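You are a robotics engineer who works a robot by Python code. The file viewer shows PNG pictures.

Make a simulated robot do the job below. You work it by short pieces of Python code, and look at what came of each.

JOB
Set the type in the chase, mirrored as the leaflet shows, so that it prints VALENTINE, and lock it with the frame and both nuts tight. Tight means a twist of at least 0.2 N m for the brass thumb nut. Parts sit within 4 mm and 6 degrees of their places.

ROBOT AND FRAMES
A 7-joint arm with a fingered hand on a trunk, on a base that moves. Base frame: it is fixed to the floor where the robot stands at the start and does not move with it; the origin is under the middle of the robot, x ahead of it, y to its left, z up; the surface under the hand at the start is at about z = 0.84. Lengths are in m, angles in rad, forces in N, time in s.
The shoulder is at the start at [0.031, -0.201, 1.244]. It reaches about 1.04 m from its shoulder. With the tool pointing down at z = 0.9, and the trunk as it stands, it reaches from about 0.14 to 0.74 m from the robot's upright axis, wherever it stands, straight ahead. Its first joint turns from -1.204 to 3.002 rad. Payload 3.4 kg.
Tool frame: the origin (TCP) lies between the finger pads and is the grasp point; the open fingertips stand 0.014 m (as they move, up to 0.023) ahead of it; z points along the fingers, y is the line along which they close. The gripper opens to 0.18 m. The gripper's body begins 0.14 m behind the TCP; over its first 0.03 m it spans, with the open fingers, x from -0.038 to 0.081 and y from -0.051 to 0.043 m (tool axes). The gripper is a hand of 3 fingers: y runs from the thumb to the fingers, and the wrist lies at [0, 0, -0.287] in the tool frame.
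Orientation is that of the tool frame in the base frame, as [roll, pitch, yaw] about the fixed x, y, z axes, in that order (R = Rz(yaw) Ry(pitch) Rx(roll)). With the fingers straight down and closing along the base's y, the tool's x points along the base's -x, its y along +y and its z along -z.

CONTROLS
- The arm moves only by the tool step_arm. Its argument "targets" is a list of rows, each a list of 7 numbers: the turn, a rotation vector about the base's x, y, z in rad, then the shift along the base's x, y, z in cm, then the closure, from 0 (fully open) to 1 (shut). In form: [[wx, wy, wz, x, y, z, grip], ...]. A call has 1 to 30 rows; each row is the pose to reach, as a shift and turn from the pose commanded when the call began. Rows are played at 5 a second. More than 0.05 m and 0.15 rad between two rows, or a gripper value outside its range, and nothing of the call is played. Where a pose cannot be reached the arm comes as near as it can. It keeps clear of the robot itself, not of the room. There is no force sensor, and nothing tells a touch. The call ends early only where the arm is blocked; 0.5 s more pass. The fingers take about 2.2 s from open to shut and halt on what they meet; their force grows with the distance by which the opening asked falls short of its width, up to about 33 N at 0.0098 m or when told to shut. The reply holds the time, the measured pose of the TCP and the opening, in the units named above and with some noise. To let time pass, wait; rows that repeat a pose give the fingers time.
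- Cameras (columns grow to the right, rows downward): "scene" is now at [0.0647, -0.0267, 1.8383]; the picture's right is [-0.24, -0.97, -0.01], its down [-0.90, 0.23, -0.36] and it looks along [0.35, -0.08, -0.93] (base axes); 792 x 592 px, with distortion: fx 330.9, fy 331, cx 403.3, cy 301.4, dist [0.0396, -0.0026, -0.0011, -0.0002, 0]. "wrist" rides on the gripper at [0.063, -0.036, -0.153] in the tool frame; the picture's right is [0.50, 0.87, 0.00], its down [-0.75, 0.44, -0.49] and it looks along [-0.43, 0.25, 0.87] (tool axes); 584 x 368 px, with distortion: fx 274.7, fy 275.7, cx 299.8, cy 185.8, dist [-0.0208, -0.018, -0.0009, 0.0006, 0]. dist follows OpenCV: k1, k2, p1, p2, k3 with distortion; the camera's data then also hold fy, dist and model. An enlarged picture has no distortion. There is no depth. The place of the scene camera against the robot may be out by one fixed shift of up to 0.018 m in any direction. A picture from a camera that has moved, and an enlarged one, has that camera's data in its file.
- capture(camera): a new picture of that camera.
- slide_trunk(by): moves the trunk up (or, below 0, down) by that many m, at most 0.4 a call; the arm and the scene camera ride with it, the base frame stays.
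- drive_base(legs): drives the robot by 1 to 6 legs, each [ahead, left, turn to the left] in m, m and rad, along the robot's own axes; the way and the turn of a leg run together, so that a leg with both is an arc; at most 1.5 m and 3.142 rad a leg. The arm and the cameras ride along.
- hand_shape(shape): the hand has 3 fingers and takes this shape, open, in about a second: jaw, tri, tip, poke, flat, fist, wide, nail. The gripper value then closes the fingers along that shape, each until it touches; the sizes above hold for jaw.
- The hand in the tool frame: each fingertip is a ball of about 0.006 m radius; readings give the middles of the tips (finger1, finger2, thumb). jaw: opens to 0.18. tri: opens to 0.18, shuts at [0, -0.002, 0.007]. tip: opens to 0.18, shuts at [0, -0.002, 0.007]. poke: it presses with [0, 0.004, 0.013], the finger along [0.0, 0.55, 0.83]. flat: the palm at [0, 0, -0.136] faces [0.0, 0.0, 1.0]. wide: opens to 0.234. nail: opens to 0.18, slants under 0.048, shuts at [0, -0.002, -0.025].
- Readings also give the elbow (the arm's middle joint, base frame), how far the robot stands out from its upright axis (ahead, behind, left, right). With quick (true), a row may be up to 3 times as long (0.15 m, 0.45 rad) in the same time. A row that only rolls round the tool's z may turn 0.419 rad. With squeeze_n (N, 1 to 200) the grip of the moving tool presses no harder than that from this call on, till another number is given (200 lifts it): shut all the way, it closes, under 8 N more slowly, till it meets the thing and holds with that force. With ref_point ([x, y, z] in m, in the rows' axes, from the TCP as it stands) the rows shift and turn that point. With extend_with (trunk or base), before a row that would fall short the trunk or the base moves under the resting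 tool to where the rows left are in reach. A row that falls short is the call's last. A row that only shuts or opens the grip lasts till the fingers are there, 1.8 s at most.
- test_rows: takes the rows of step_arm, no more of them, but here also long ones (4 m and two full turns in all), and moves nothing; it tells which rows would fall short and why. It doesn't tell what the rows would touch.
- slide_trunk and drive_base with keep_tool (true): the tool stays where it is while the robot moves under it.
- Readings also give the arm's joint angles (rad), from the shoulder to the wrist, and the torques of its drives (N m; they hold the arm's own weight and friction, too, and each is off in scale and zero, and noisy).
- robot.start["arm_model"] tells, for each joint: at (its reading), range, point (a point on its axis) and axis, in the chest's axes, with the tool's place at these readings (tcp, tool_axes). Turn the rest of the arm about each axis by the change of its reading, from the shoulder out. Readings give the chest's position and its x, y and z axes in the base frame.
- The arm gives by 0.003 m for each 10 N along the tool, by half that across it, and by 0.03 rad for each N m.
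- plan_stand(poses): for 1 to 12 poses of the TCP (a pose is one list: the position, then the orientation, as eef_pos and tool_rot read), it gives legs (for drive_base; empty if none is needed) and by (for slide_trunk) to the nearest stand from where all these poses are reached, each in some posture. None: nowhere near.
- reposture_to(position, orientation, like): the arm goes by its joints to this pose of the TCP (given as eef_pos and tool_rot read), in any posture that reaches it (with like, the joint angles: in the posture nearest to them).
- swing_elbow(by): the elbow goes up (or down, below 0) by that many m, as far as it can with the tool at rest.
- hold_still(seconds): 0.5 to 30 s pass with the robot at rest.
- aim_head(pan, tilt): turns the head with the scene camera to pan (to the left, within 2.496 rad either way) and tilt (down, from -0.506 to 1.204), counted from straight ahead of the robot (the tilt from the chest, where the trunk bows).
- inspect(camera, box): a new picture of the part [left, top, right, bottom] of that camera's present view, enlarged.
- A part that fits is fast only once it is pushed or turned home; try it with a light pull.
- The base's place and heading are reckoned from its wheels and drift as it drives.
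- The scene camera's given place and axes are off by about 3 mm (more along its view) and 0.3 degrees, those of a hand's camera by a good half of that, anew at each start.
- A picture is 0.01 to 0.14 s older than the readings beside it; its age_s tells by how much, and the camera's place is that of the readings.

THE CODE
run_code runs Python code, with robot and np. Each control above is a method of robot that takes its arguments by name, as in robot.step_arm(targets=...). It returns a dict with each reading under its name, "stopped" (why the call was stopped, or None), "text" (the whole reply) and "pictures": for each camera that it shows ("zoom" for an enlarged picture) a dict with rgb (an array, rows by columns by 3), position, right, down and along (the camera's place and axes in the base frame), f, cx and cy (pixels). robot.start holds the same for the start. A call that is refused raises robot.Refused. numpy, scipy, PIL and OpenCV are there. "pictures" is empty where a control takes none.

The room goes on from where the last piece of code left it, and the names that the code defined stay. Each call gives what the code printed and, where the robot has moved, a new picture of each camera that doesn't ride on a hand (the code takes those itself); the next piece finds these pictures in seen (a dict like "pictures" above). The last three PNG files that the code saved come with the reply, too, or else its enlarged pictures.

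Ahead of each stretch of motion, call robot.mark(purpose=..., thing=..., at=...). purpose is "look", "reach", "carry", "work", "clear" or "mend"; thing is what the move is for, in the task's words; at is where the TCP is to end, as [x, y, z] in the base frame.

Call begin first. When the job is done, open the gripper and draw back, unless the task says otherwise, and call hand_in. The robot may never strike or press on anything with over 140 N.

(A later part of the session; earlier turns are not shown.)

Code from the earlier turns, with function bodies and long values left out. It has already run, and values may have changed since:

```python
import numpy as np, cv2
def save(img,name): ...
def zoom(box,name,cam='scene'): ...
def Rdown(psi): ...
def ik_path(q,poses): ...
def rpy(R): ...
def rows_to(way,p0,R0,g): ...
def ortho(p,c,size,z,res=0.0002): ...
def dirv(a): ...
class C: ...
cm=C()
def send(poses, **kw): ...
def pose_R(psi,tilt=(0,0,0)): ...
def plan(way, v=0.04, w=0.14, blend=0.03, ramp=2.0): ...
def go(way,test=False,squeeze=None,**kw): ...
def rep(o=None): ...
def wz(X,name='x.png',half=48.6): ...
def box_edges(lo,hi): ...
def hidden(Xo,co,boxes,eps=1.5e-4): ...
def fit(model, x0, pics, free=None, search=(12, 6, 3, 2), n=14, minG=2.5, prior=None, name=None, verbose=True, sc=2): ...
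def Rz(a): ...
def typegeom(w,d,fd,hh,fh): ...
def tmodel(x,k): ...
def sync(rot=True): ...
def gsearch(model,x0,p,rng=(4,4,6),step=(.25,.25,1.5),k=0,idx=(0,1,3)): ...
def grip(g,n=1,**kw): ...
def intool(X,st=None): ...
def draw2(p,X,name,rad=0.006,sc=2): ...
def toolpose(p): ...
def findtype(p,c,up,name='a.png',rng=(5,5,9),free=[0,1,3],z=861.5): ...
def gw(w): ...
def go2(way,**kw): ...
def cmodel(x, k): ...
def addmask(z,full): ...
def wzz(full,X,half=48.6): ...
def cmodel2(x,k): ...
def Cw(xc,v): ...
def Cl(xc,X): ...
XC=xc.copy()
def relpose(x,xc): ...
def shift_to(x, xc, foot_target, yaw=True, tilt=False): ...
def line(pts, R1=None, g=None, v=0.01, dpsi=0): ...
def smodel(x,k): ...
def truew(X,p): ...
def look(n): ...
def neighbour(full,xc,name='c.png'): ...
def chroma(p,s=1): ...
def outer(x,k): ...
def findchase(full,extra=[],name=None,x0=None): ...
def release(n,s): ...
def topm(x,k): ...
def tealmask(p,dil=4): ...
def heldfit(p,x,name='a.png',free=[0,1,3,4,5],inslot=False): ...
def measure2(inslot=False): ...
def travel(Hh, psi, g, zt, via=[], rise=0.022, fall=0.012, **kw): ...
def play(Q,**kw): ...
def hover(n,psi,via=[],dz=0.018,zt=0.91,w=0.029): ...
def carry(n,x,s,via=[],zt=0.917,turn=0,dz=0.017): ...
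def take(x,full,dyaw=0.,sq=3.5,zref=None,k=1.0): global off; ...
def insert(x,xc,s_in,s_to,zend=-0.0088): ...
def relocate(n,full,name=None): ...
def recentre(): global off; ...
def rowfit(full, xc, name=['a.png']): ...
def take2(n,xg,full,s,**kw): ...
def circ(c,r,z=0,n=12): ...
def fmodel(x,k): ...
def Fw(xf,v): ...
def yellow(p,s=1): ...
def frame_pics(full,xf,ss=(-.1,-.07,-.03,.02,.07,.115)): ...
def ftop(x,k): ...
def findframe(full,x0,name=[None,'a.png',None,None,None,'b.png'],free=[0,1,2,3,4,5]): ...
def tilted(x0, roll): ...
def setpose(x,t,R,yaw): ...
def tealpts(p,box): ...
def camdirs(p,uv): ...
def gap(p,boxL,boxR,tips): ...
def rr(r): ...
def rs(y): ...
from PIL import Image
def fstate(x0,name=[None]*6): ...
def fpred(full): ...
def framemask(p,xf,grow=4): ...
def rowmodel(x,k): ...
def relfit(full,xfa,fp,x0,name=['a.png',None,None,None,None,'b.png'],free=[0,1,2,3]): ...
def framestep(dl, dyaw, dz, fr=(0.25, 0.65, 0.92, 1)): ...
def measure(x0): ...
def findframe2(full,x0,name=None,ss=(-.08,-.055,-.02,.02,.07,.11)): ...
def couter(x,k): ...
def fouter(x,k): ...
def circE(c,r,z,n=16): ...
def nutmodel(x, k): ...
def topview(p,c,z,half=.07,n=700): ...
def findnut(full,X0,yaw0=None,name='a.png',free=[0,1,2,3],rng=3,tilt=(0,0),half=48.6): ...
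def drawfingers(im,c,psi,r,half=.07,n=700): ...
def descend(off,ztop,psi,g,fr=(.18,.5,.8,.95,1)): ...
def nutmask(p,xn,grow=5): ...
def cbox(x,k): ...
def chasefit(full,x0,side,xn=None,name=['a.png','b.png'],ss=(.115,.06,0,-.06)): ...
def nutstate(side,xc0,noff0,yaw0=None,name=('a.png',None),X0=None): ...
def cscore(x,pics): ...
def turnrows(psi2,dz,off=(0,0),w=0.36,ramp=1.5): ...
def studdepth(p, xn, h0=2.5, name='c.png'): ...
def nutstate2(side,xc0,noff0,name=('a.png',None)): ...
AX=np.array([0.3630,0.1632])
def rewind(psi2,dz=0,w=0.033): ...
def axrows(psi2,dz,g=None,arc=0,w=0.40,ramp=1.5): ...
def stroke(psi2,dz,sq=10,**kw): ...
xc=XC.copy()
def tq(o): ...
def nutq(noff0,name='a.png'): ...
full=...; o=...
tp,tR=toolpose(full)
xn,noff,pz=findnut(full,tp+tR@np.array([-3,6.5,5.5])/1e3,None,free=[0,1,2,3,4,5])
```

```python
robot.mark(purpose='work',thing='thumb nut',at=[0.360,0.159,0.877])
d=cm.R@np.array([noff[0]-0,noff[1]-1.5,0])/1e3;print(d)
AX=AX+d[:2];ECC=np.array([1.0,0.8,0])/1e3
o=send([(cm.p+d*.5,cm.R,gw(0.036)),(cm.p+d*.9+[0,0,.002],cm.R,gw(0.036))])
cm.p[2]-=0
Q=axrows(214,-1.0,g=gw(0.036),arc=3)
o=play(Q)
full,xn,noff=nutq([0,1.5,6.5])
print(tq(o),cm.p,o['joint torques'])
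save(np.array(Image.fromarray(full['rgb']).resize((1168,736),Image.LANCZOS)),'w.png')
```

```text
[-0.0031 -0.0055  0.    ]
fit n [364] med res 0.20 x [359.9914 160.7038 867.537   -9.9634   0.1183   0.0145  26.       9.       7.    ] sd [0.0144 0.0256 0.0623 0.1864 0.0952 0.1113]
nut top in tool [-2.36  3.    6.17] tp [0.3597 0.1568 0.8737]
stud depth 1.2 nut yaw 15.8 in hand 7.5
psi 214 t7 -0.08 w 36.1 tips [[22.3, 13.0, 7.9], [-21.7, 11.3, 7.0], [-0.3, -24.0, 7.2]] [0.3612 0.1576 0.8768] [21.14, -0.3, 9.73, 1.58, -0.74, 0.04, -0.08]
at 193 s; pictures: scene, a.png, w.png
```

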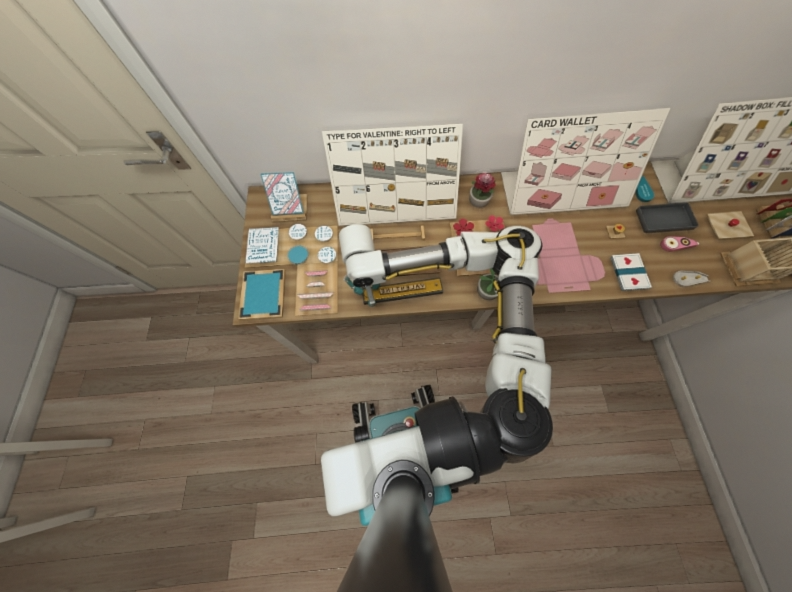

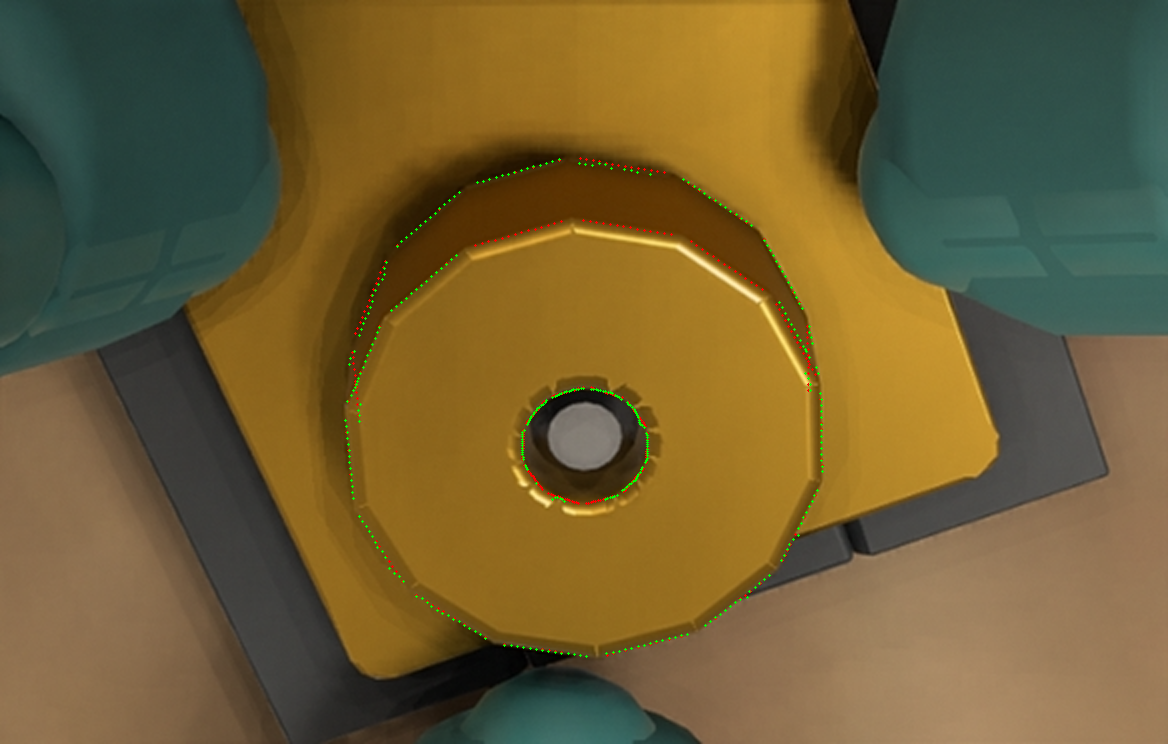

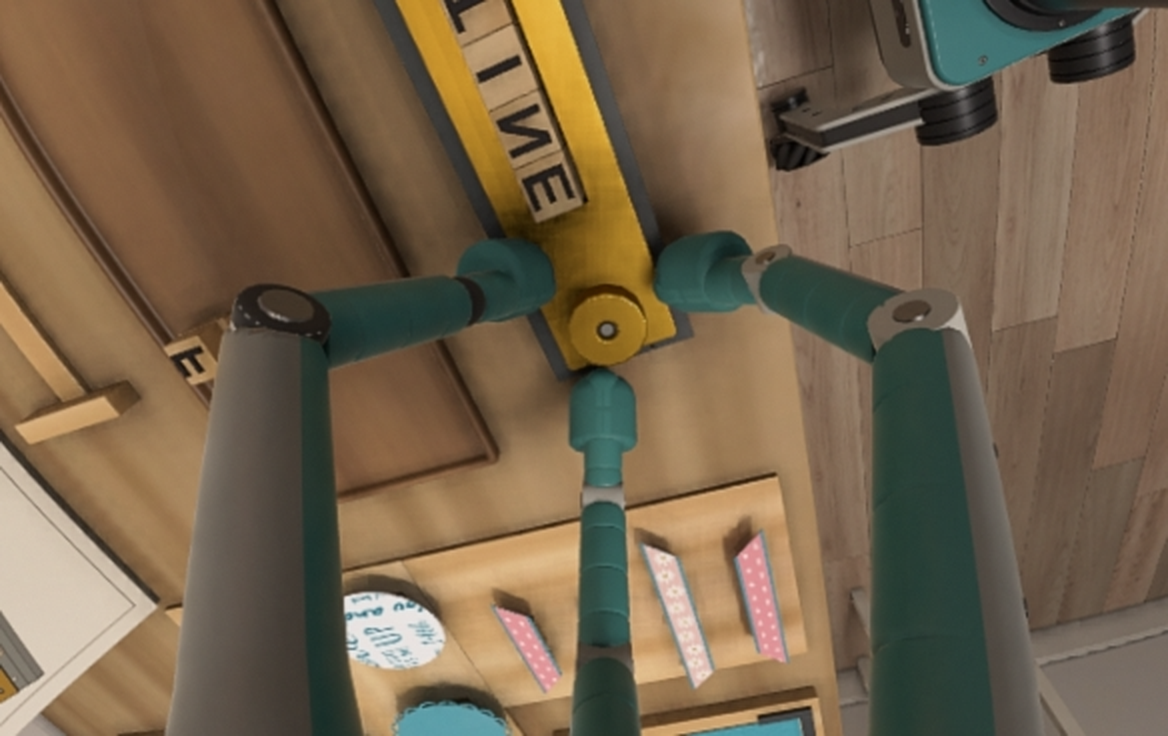

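```python
d=cm.R@np.array([noff[0]-0,noff[1]-1.2,0])/1e3;AX=AX+d[:2]
o=send([(cm.p+d*.7,cm.R,gw(0.032)),(cm.p+d,cm.R,gw(0.032)),(cm.p+d,cm.R,1.0),(cm.p+d,cm.R,1.0)],squeeze_n=16)
print(tq(o),o['joint torques']);full,xn,noff=nutq([0,1.5,5.5])
o=play(axrows(cm.psi-24,0,w=0.14,ramp=1))
print(tq(o),o['joint torques']);full,xn,noff=nutq(noff,'b.png')
```

```text
psi 214 t7 -0.02 w 22.0 tips [[15.0, 9.6, 7.1], [-13.3, 8.5, 6.7], [0.4, -14.7, 5.9]] [23.0, -0.83, 11.81, 1.37, -0.95, 0.27, -0.02]
fit n [244] med res 0.17 x [358.8649 159.779  869.2838  15.9021  -0.2412   0.0733  26.       9.       7.    ] sd [0.014  0.0307 0.076  0.2426 0.1189 0.1439]
nut top in tool [-0.24  1.38  5.61] tp [0.3595 0.1585 0.8749]
stud depth 1.25 nut yaw 15.9 in hand 7.6
psi 190 t7 0.04 w 21.8 tips [[15.0, 8.6, 7.5], [-12.2, 8.1, 7.2], [-0.2, -14.2, 7.1]] [22.56, 1.22, 11.79, 1.28, -1.34, -0.15, 0.04]
fit n [282] med res 0.12 x [360.0561 160.6971 868.5733  -4.5534  -0.0946   0.0759  26.       9.       7.    ] sd [0.0219 0.0207 0.0676 0.2031 0.1154 0.1137]
nut top in tool [0.36 1.02 5.84] tp [0.3606 0.1597 0.8744]
stud depth 1.2 nut yaw 21.2 in hand 11.2
at 197 s; pictures: scene, a.png, b.png
```

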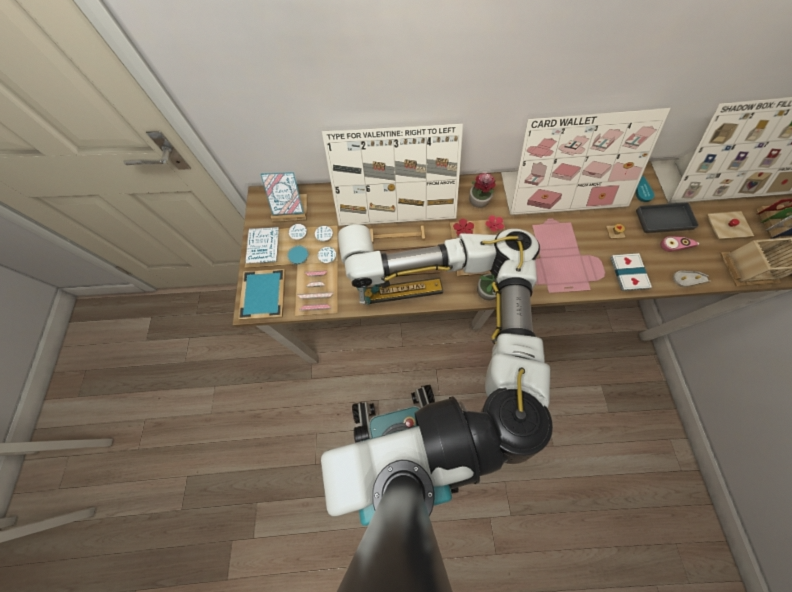

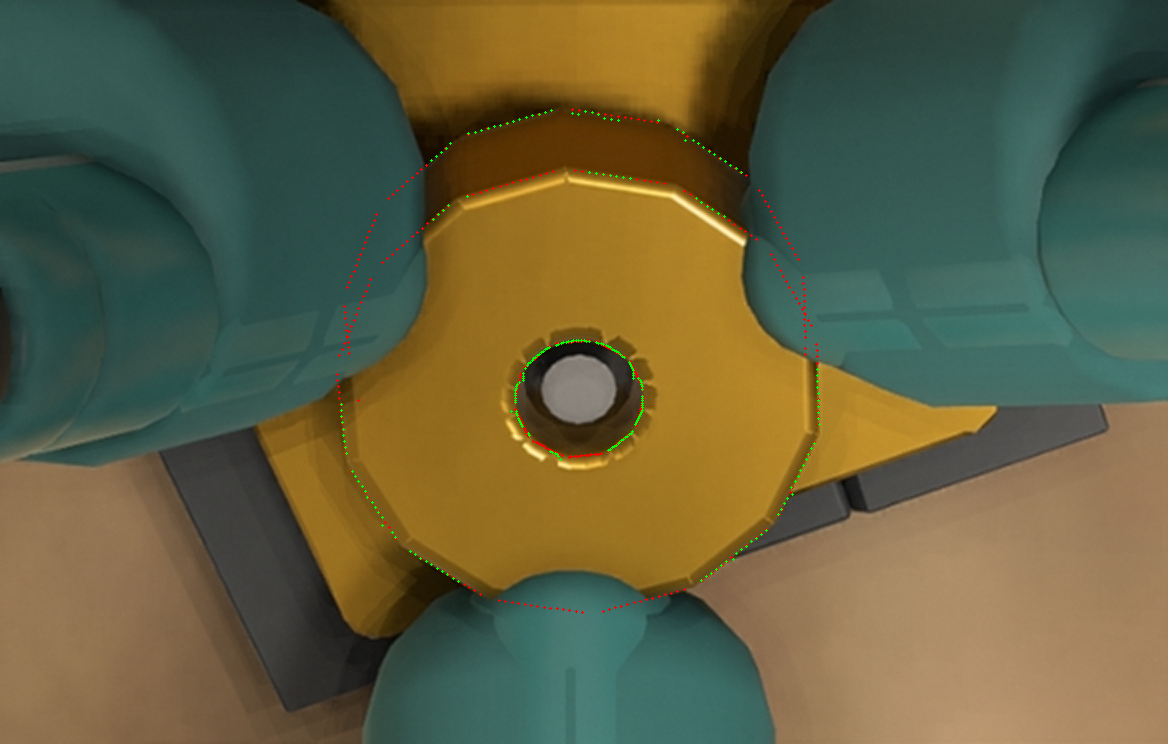

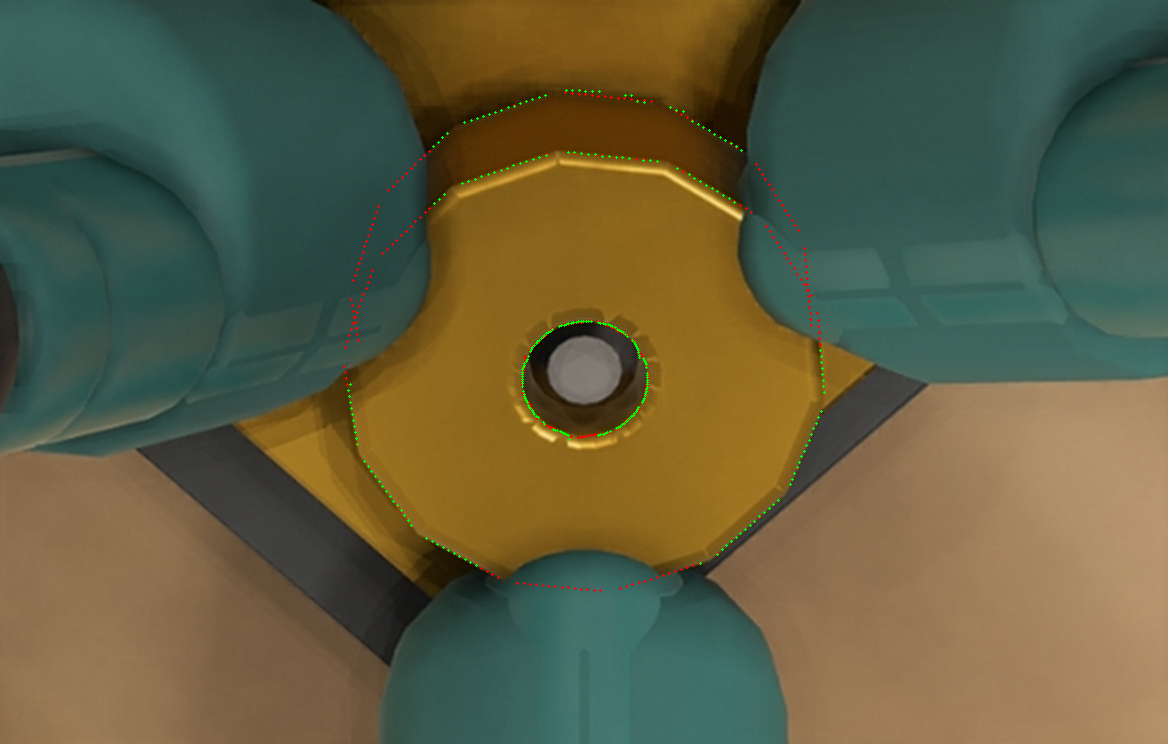

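```python
P14=360/14
wrap=lambda a:(a+P14/2)%P14-P14/2
def tighten(xn,noff,lag0,step=24,nmax=4,stop_t=0.15,stop_lag=12):
    lag=lag0;ih=xn[3]-cm.psi
    for i in range(nmax):
        o=play(axrows(cm.psi-step,0,w=0.145,ramp=1))
        full,xn,noff=nutq(noff,'a.png')
        lag+=(xn[3]-cm.psi-ih+4)%P14-4;ih=xn[3]-cm.psi
        print('>>',tq(o),'lag %.1f'%lag,o['joint torques'][3:])
        if o['joint torques'][6]>stop_t or lag>stop_lag or np.hypot(noff[0],noff[1]-1.2)>2.5: break
    return o,full,xn,noff,lag
o,full,xn,noff,lag=tighten(xn,noff,3.6)
```

```text
fit n [265] med res 0.18 x [361.6468 159.5372 868.7121  -4.7097  -0.1025   0.1071  26.       9.       7.    ] sd [0.0376 0.0141 0.0872 0.2299 0.1465 0.1215]
nut top in tool [0.22 0.57 5.69] tp [0.3617 0.1589 0.8744]
stud depth 1.1 nut yaw 21.0 in hand 9.3
>> psi 166 t7 0.04 w 21.9 tips [[15.0, 8.6, 7.5], [-12.2, 8.1, 7.2], [-1.0, -16.4, 6.7]] lag 1.7 [1.63, -1.47, 0.02, 0.04]
fit n [268] med res 0.19 x [361.5453 159.6134 868.0572  -3.94    -0.0994   0.3165  26.       9.       7.    ] sd [0.0324 0.0083 0.0743 0.2439 0.1461 0.125 ]
nut top in tool [-0.13  0.39  5.77] tp [0.3612 0.1593 0.8738]
stud depth 1.05 nut yaw 21.8 in hand 8.3
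>> psi 142 t7 0.01 w 21.8 tips [[13.9, 7.8, 6.8], [-14.3, 6.2, 7.6], [-1.0, -16.4, 6.7]] lag 0.8 [2.02, -1.21, -0.22, 0.01]
fit n [256] med res 0.19 x [362.0348 160.5681 868.8964  -1.3997   0.0172   0.3488  26.       9.       7.    ] sd [0.0333 0.0197 0.0866 0.2742 0.1393 0.1637]
nut top in tool [-0.2   0.11  5.57] tp [0.3618 0.1607 0.8745]
stud depth 1.0 nut yaw 24.3 in hand 9.2
>> psi 118 t7 0.03 w 22.1 tips [[13.9, 7.8, 6.8], [-14.3, 6.2, 7.6], [-1.0, -16.4, 6.7]] lag 1.6 [2.08, -0.74, -0.01, 0.03]
fit n [265] med res 0.18 x [361.8771 159.588  867.5887  -0.0351   0.1226   0.1385  26.       9.       7.    ] sd [0.0191 0.0243 0.0687 0.2293 0.1095 0.1671]
nut top in tool [-0.52  0.35  5.67] tp [0.3615 0.1601 0.8733]
stud depth 0.9 nut yaw 25.7 in hand 8.8
>> psi 94 t7 0.03 w 22.2 tips [[13.9, 7.8, 6.8], [-14.3, 6.2, 7.6], [-1.0, -16.4, 6.7]] lag 1.3 [3.49, -0.21, 0.33, 0.03]
at 202 s; pictures: scene, a.png
```

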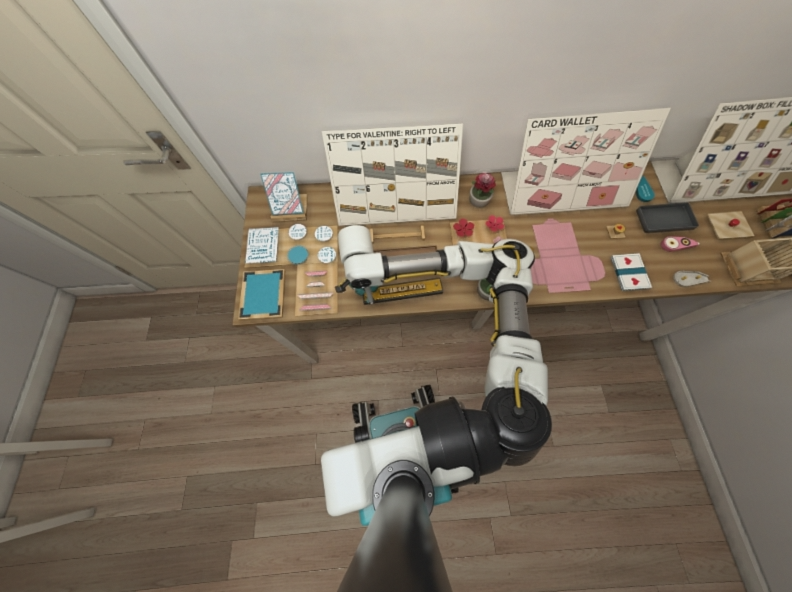

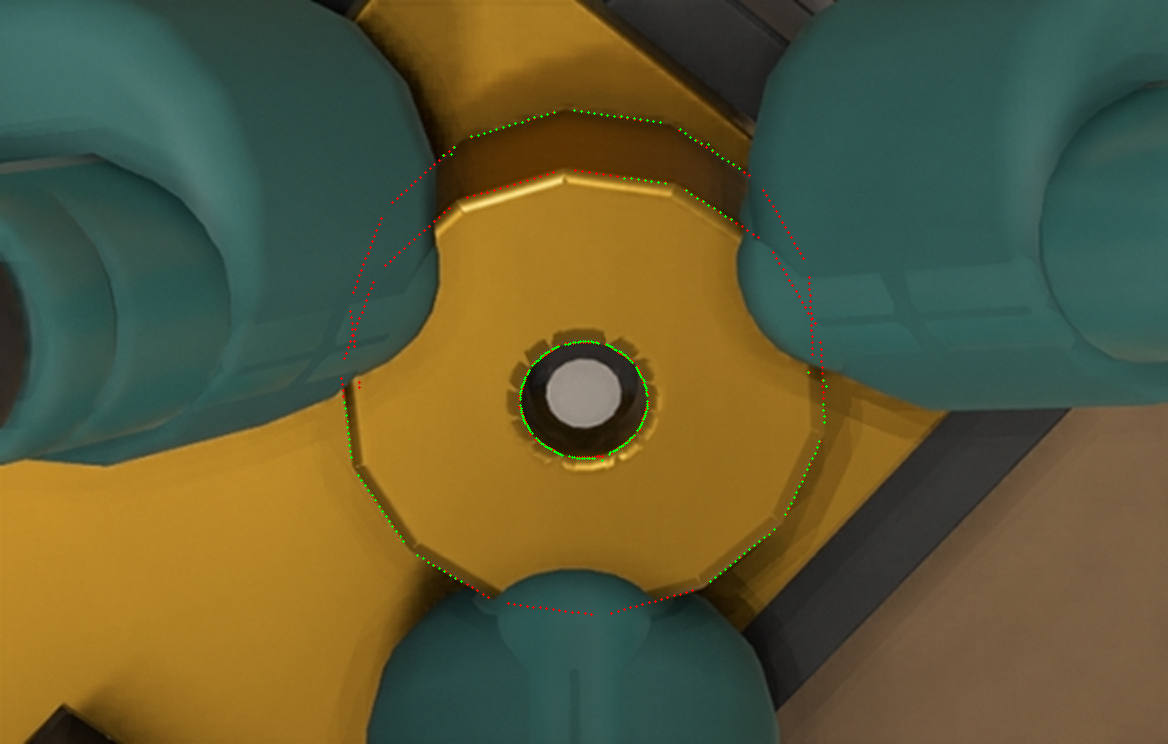

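```python
o,full,xn,noff,lag=tighten(xn,noff,1.3,step=29,nmax=3,stop_t=0.12,stop_lag=8)
```

```text
fit n [275] med res 0.16 x [361.2748 157.4546 867.8521  -3.3923   0.1239   0.0096  26.       9.       7.    ] sd [0.0092 0.0286 0.0672 0.226  0.0934 0.1687]
nut top in tool [-0.52  0.54  5.81] tp [0.361  0.1581 0.8737]
stud depth 0.8 nut yaw 22.3 in hand 8.8
>> psi 65 t7 0.00 w 21.9 tips [[13.9, 7.8, 6.8], [-14.3, 6.2, 7.6], [-1.0, -16.4, 6.7]] lag 1.2 [3.67, -0.2, 0.57, 0.0]
fit n [283] med res 0.15 x [360.0936 157.7793 867.54    -5.8961   0.0452   0.1295  26.       9.       7.    ] sd [0.0135 0.027  0.0679 0.2136 0.1019 0.1436]
nut top in tool [-0.4   0.42  6.03] tp [0.3602 0.1584 0.8736]
stud depth 0.7 nut yaw 19.8 in hand 9.5
>> psi 36 t7 0.01 w 21.9 tips [[13.9, 7.8, 6.8], [-14.3, 6.2, 7.6], [-1.0, -16.4, 6.7]] lag 2.0 [4.17, -0.54, 0.73, 0.01]
fit n [282] med res 0.16 x [359.3491 158.1812 867.647   -9.5797  -0.1402   0.1573  26.       9.       7.    ] sd [0.0247 0.0208 0.0719 0.2207 0.1404 0.1123]
nut top in tool [-0.37  0.43  6.03] tp [0.3597 0.1587 0.8737]
stud depth 0.6 nut yaw 16.1 in hand 9.1
>> psi 7 t7 0.00 w 21.9 tips [[13.9, 7.8, 6.8], [-14.3, 6.2, 7.6], [-1.0, -16.4, 6.7]] lag 1.6 [4.52, -0.71, 0.94, 0.0]
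at 207 s; pictures: scene, a.png
```

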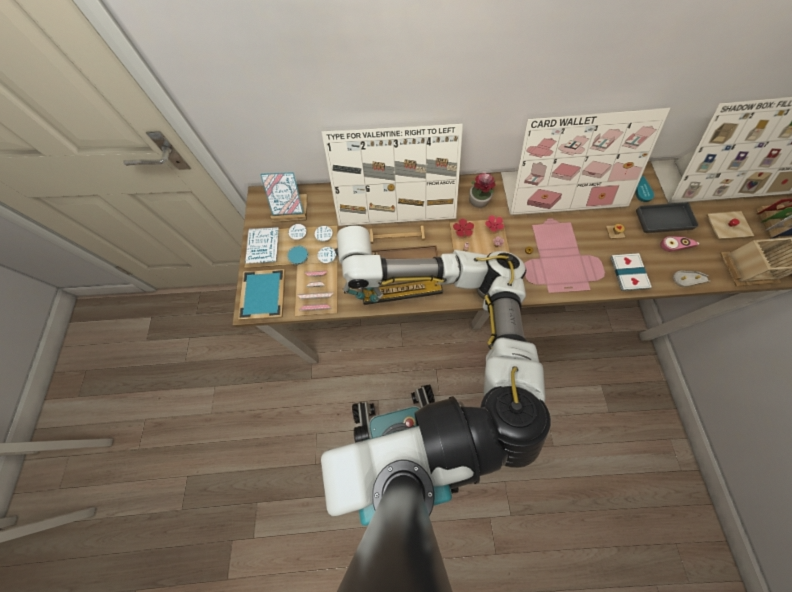

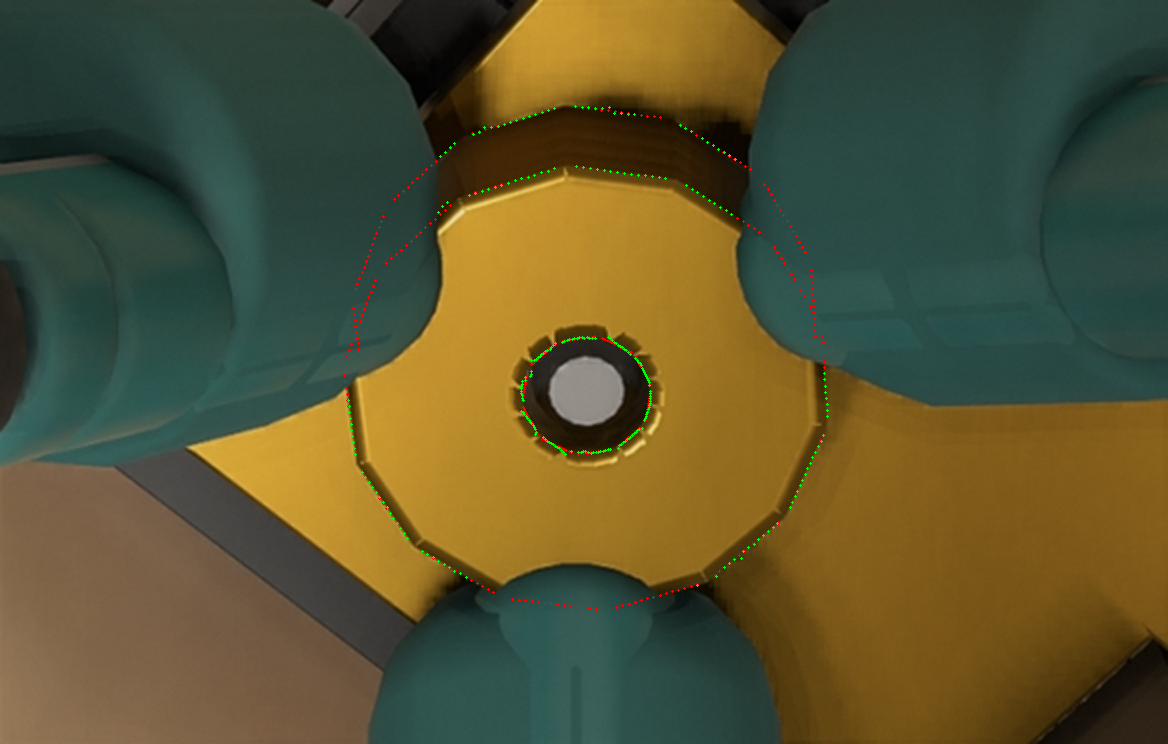

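```python
TOT1=328+330+330+207
d=cm.R@np.array([noff[0]-0,noff[1]-1.2,0])/1e3;AX=AX+d[:2]
ECC=np.array([1.0,1.2,0])/1e3
o=rewind(274,0,w=0.034)
full,xn,noff=nutq([0,1.5,6.3])
print(tq(o),cm.p,o['joint torques'])
```

```text
fit n [375] med res 0.19 x [357.9736 159.0407 868.108   -9.6934   0.2816  -0.1769  26.       9.       7.    ] sd [0.0176 0.0259 0.0677 0.1792 0.0878 0.094 ]
nut top in tool [0.51 1.75 6.73] tp [0.3597 0.1596 0.8748]
stud depth 0.6 nut yaw 16.0 in hand 24.9
psi 274 t7 0.02 w 36.1 tips [[20.0, 11.1, 7.1], [-21.6, 12.5, 7.4], [-0.3, -22.3, 6.9]] [0.3616 0.1623 0.8768] [20.5, 0.65, 9.82, 1.59, -0.76, -0.02, 0.02]
at 212 s; pictures: scene, a.png
```

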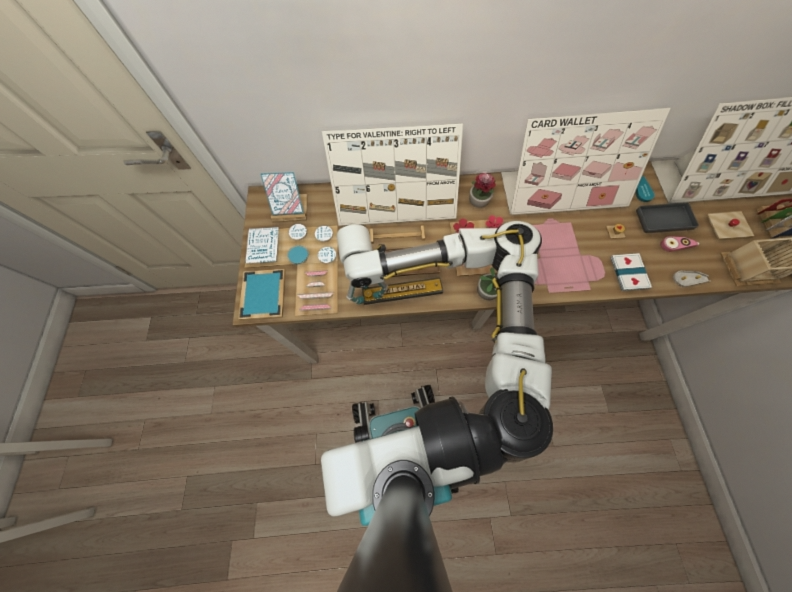

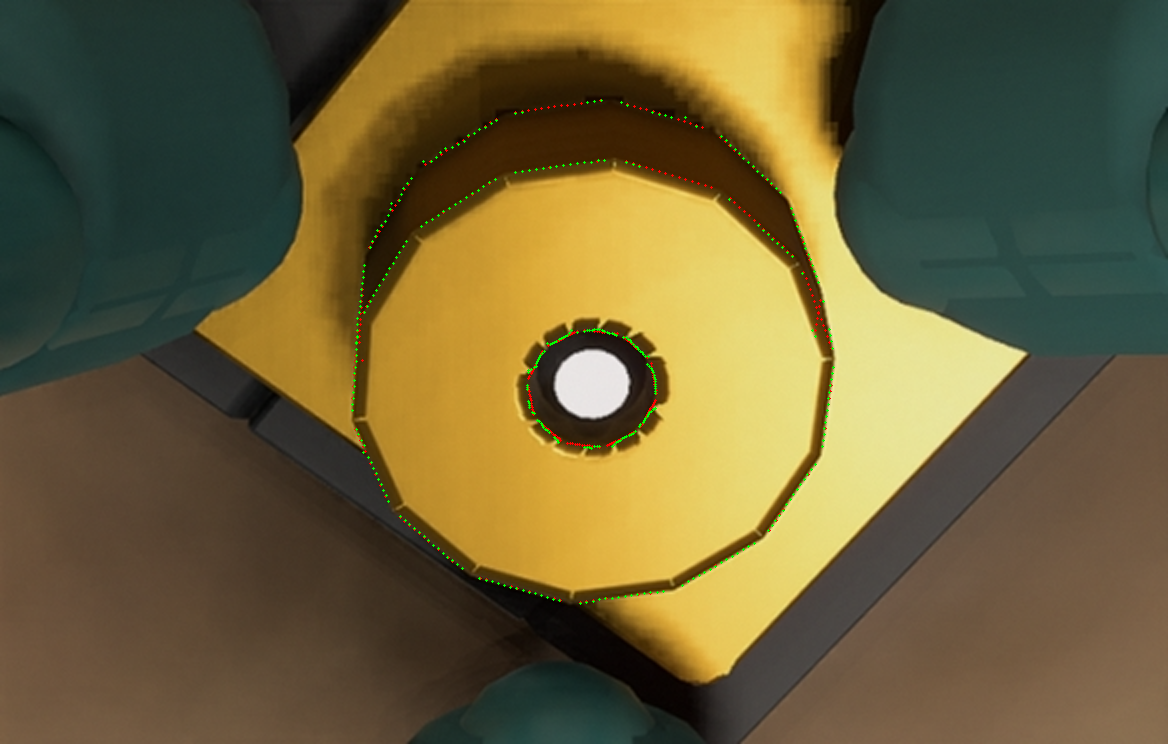

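```python
p=cm.p+[0,0,-.0006]
o=send([(p,cm.R,cm.g),(p,cm.R,1.0),(p,cm.R,1.0)],squeeze_n=16)
print(tq(o),o['joint torques']);full,xn,noff=nutq([0,1.5,5.8])
o,full,xn,noff,lag=tighten(xn,noff,0,step=30,nmax=7,stop_t=0.11,stop_lag=7)
```

```text
psi 274 t7 -0.06 w 21.0 tips [[14.6, 9.2, 7.0], [-13.0, 7.7, 7.3], [0.0, -15.1, 5.5]] [20.6, -0.38, 9.55, 1.59, -0.11, -0.2, -0.06]
fit n [260] med res 0.20 x [358.4302 161.0086 867.9922  -8.4685   0.1267  -0.0425  26.       9.       7.    ] sd [0.0236 0.0294 0.0832 0.2123 0.1402 0.1427]
nut top in tool [0.75 2.34 5.85] tp [0.3607 0.1619 0.8738]
stud depth 0.65 nut yaw 17.2 in hand 0.4
fit n [241] med res 0.18 x [357.5754 160.1341 867.033   -2.6178   0.1653  -0.1674  26.       9.       7.    ] sd [0.0103 0.0313 0.0735 0.2198 0.1105 0.1684]
nut top in tool [1.8  2.32 5.92] tp [0.3605 0.1607 0.8729]
stud depth 0.6 nut yaw 23.1 in hand 10.5
>> psi 244 t7 0.05 w 21.0 tips [[17.0, 6.9, 7.1], [-10.8, 9.8, 6.8], [0.0, -15.1, 5.5]] lag 10.1 [2.33, 0.04, -0.47, 0.05]
at 215 s; pictures: scene, a.png
```

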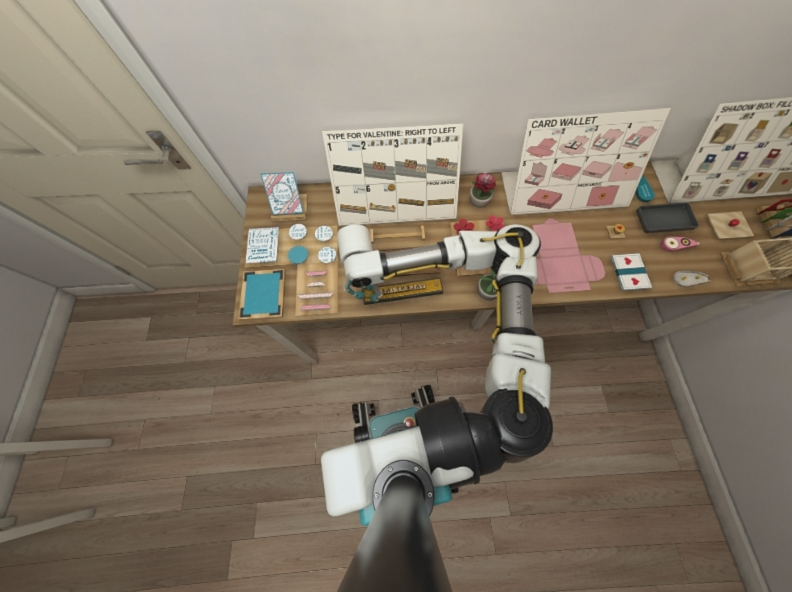

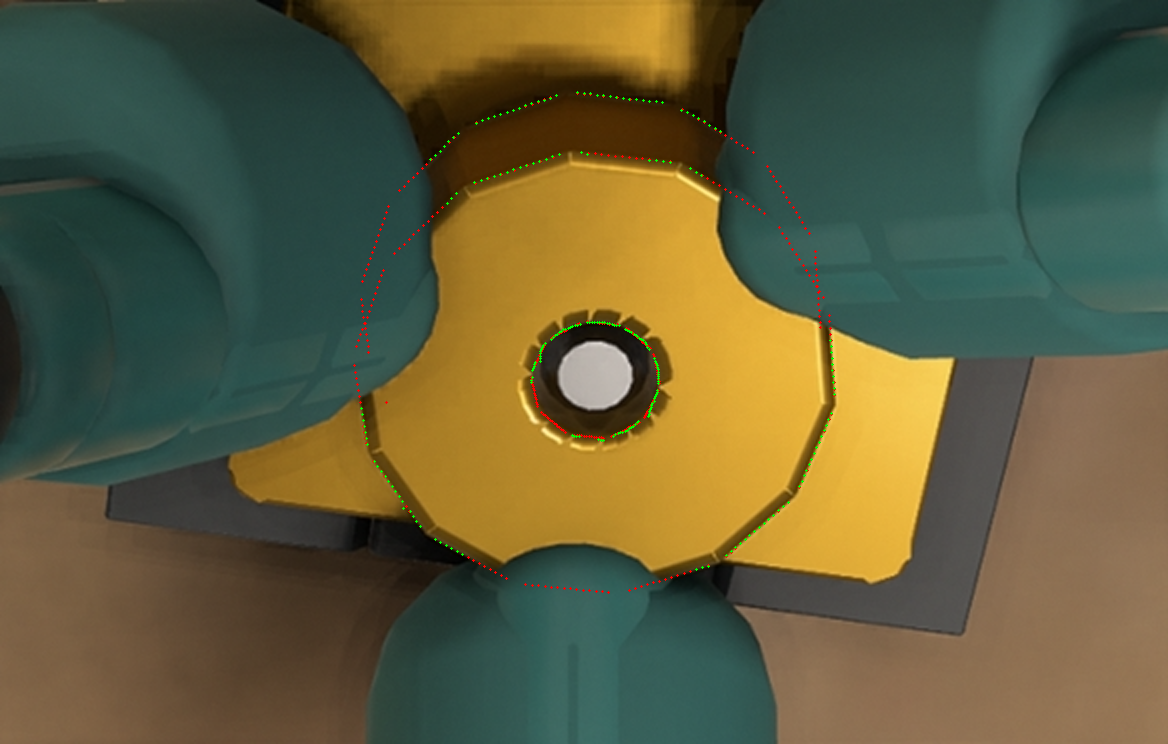

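```python
def chasenow(full,xn,side,yaw0=-5.4,name=None):
    x=XC.copy();x[3]=yaw0;x[4:6]=0;x[2]=xn[2]-11.8
    x[:2]=xn[:2]-(Rz(yaw0)@np.array([0,110*side,0]))[:2]
    pics,_=chasefit(full,x,side,xn)
    def m(y,k):
        z=XC.copy();z[4:6]=0;z[2:4]=y[2:4];z[:2]=y[:2]-(Rz(y[3])@np.array([0,110*side,0]))[:2];return cbox(z,k)
    y=np.r_[xn[:2],x[2],yaw0]
    best=None
    for a in np.arange(-6,3.01,.1):
        z=XC.copy();z[4:6]=0;z[2]=y[2];z[3]=yaw0+a;z[:2]=y[:2]-(Rz(z[3])@np.array([0,110*side,0]))[:2]
        s=cscore(z,pics)
        if best is None or s>best[0]: best=(s,z[3])
    y[3]=best[1]
    y=fit(m,y,pics,free=[0,1,3],search=(5,3,2),minG=1.5,verbose=False,name=[name])
    return y[3]
def twist(step,noff,ih,lag,side,yaw0,target=(0.3,2.0)):
    global AX
    d=cm.R@np.array([noff[0]-target[0],noff[1]-target[1],0])/1e3;AX=AX+d[:2]*.6
    o=play(axrows(cm.psi-step,0,w=0.10,ramp=1))
    full,xn,noff=nutq(noff,'a.png')
    lag+=(xn[3]-cm.psi-ih+4)%P14-4;ih=xn[3]-cm.psi
    cy=chasenow(full,xn,side,yaw0,'b.png')
    T=np.array(o['fingertips'])*1e3;az=np.degrees(np.arctan2(T[:,1]-T[:,1].mean(),T[:,0]-T[:,0].mean()))-[30,150,-90]
    print('>>',tq(o),'lag %.1f'%lag,'chase yaw %.2f'%cy,'tip lag %.1f'%az.mean(),o['joint torques'][3:])
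    return o,full,xn,noff,ih,lag,cy
cy=chasenow(full,xn,1);print(cy)
ih=xn[3]-cm.psi
o,full,xn,noff,ih,lag,cy=twist(16,noff,ih,lag,1,cy)
```

```text
-5.043276341131116
fit n [241] med res 0.21 x [358.7218 160.3215 867.6869   3.7974  -0.1301   0.0673  26.       9.       7.    ] sd [0.0106 0.0322 0.0748 0.2345 0.1041 0.178 ]
nut top in tool [1.32 2.36 5.87] tp [0.3614 0.1597 0.8735]
stud depth 0.55 nut yaw 3.8 in hand 7.2
>> psi 228 t7 0.05 w 20.7 tips [[17.1, 7.3, 6.5], [-12.8, 7.6, 6.8], [0.0, -15.1, 5.5]] lag 6.8 chase yaw -4.82 tip lag -2.9 [2.94, 0.34, -0.4, 0.05]
at 216 s; pictures: scene, a.png, b.png
```

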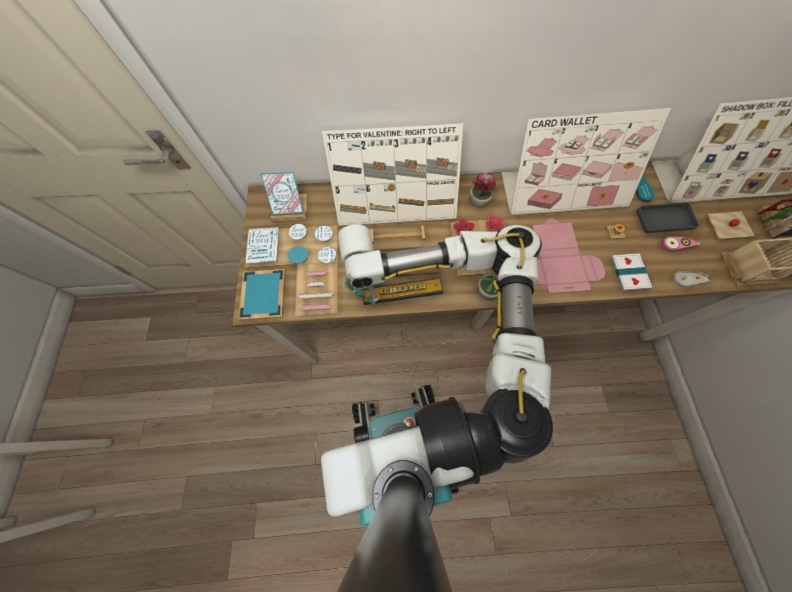

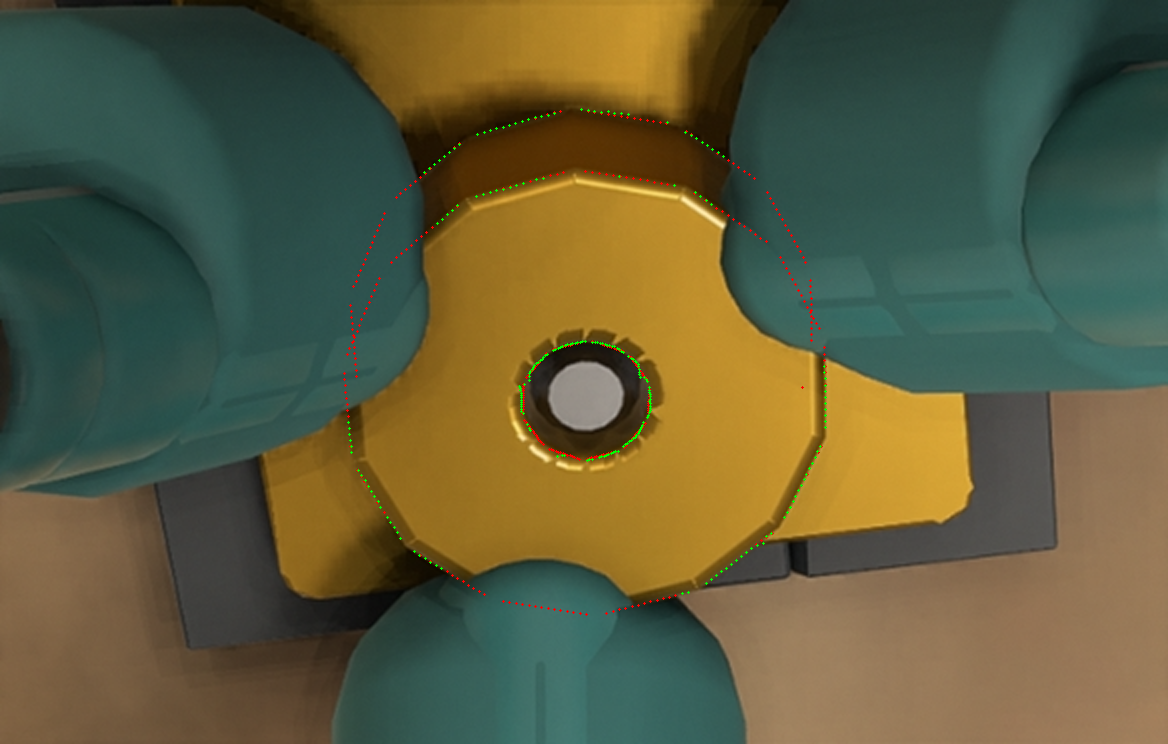

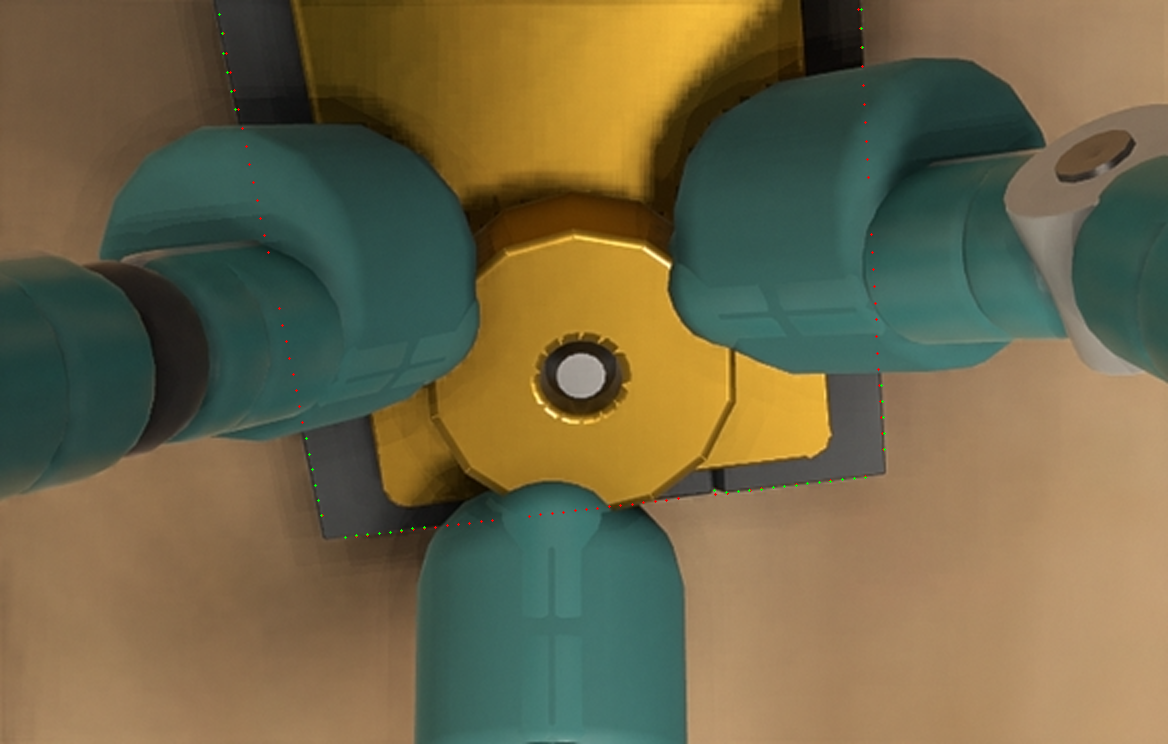

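```python
for i in range(5):
    o,full,xn,noff,ih,lag,cy2=twist(22,noff,ih,lag,1,cy,target=(0.3,1.7))
    if o['joint torques'][6]>0.12 or lag>13 or abs(cy2-cy)>1: break
cy=cy2
```

```text
fit n [252] med res 0.17 x [357.5284 160.9924 867.5292   8.1382  -0.0599   0.1473  26.       9.       7.    ] sd [0.0167 0.0269 0.0691 0.2202 0.1203 0.1567]
nut top in tool [1.25 2.79 6.  ] tp [0.3599 0.159  0.8735]
stud depth 0.55 nut yaw 8.1 in hand 7.9
>> psi 206 t7 0.03 w 20.5 tips [[16.0, 8.7, 6.8], [-11.9, 7.8, 6.2], [0.6, -12.7, 6.2]] lag 7.5 chase yaw -4.60 tip lag -0.9 [2.58, -0.16, -0.51, 0.03]
fit n [278] med res 0.11 x [357.5165 160.6654 867.2887  12.7265  -0.1484   0.0233  26.       9.       7.    ] sd [0.0244 0.0191 0.0691 0.2028 0.1229 0.1161]
nut top in tool [1.48 2.57 5.86] tp [0.3592 0.1582 0.8731]
stud depth 0.45 nut yaw 12.7 in hand 8.7
>> psi 184 t7 0.04 w 20.4 tips [[15.7, 8.4, 7.5], [-11.9, 7.8, 6.2], [-0.6, -12.8, 7.1]] lag 8.3 chase yaw -4.42 tip lag -2.5 [2.36, 0.15, 0.18, 0.04]
fit n [269] med res 0.14 x [358.6711 160.6506 868.1331  -8.7161  -0.0904   0.0798  26.       9.       7.    ] sd [0.0278 0.0101 0.0674 0.2105 0.1431 0.105 ]
nut top in tool [1.55 2.47 5.71] tp [0.3594 0.1578 0.8738]
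stud depth 0.4 nut yaw 17.0 in hand 9.3
>> psi 162 t7 0.05 w 20.4 tips [[15.7, 8.4, 7.5], [-11.9, 7.8, 6.2], [0.3, -13.9, 7.3]] lag 8.9 chase yaw -4.24 tip lag -1.4 [2.73, 0.07, 0.75, 0.05]
fit n [262] med res 0.16 x [359.1941 161.179  867.3426  -5.7543  -0.0628   0.0824  26.       9.       7.    ] sd [0.0291 0.0083 0.0665 0.2141 0.1511 0.1146]
nut top in tool [1.28 2.62 5.77] tp [0.3585 0.1583 0.8731]
stud depth 0.3 nut yaw 20.0 in hand 8.5
>> psi 140 t7 0.03 w 20.2 tips [[15.7, 8.4, 7.5], [-11.9, 7.8, 6.2], [0.3, -12.5, 5.9]] lag 8.1 chase yaw -4.27 tip lag -1.4 [3.27, 0.18, 1.22, 0.03]
fit n [260] med res 0.16 x [358.5705 160.4544 867.1429  -1.7325  -0.0405   0.1131  26.       9.       7.    ] sd [0.0273 0.0168 0.0704 0.2264 0.1524 0.1248]
nut top in tool [1.13 2.66 5.94] tp [0.3568 0.1582 0.8731]
stud depth 0.25 nut yaw 24.0 in hand 8.8
>> psi 118 t7 0.03 w 20.4 tips [[16.1, 8.7, 7.1], [-11.9, 7.8, 6.2], [0.1, -12.6, 7.3]] lag 8.5 chase yaw -4.37 tip lag -1.6 [3.39, -0.45, 1.5, 0.03]
at 225 s; pictures: scene, a.png, b.png
```

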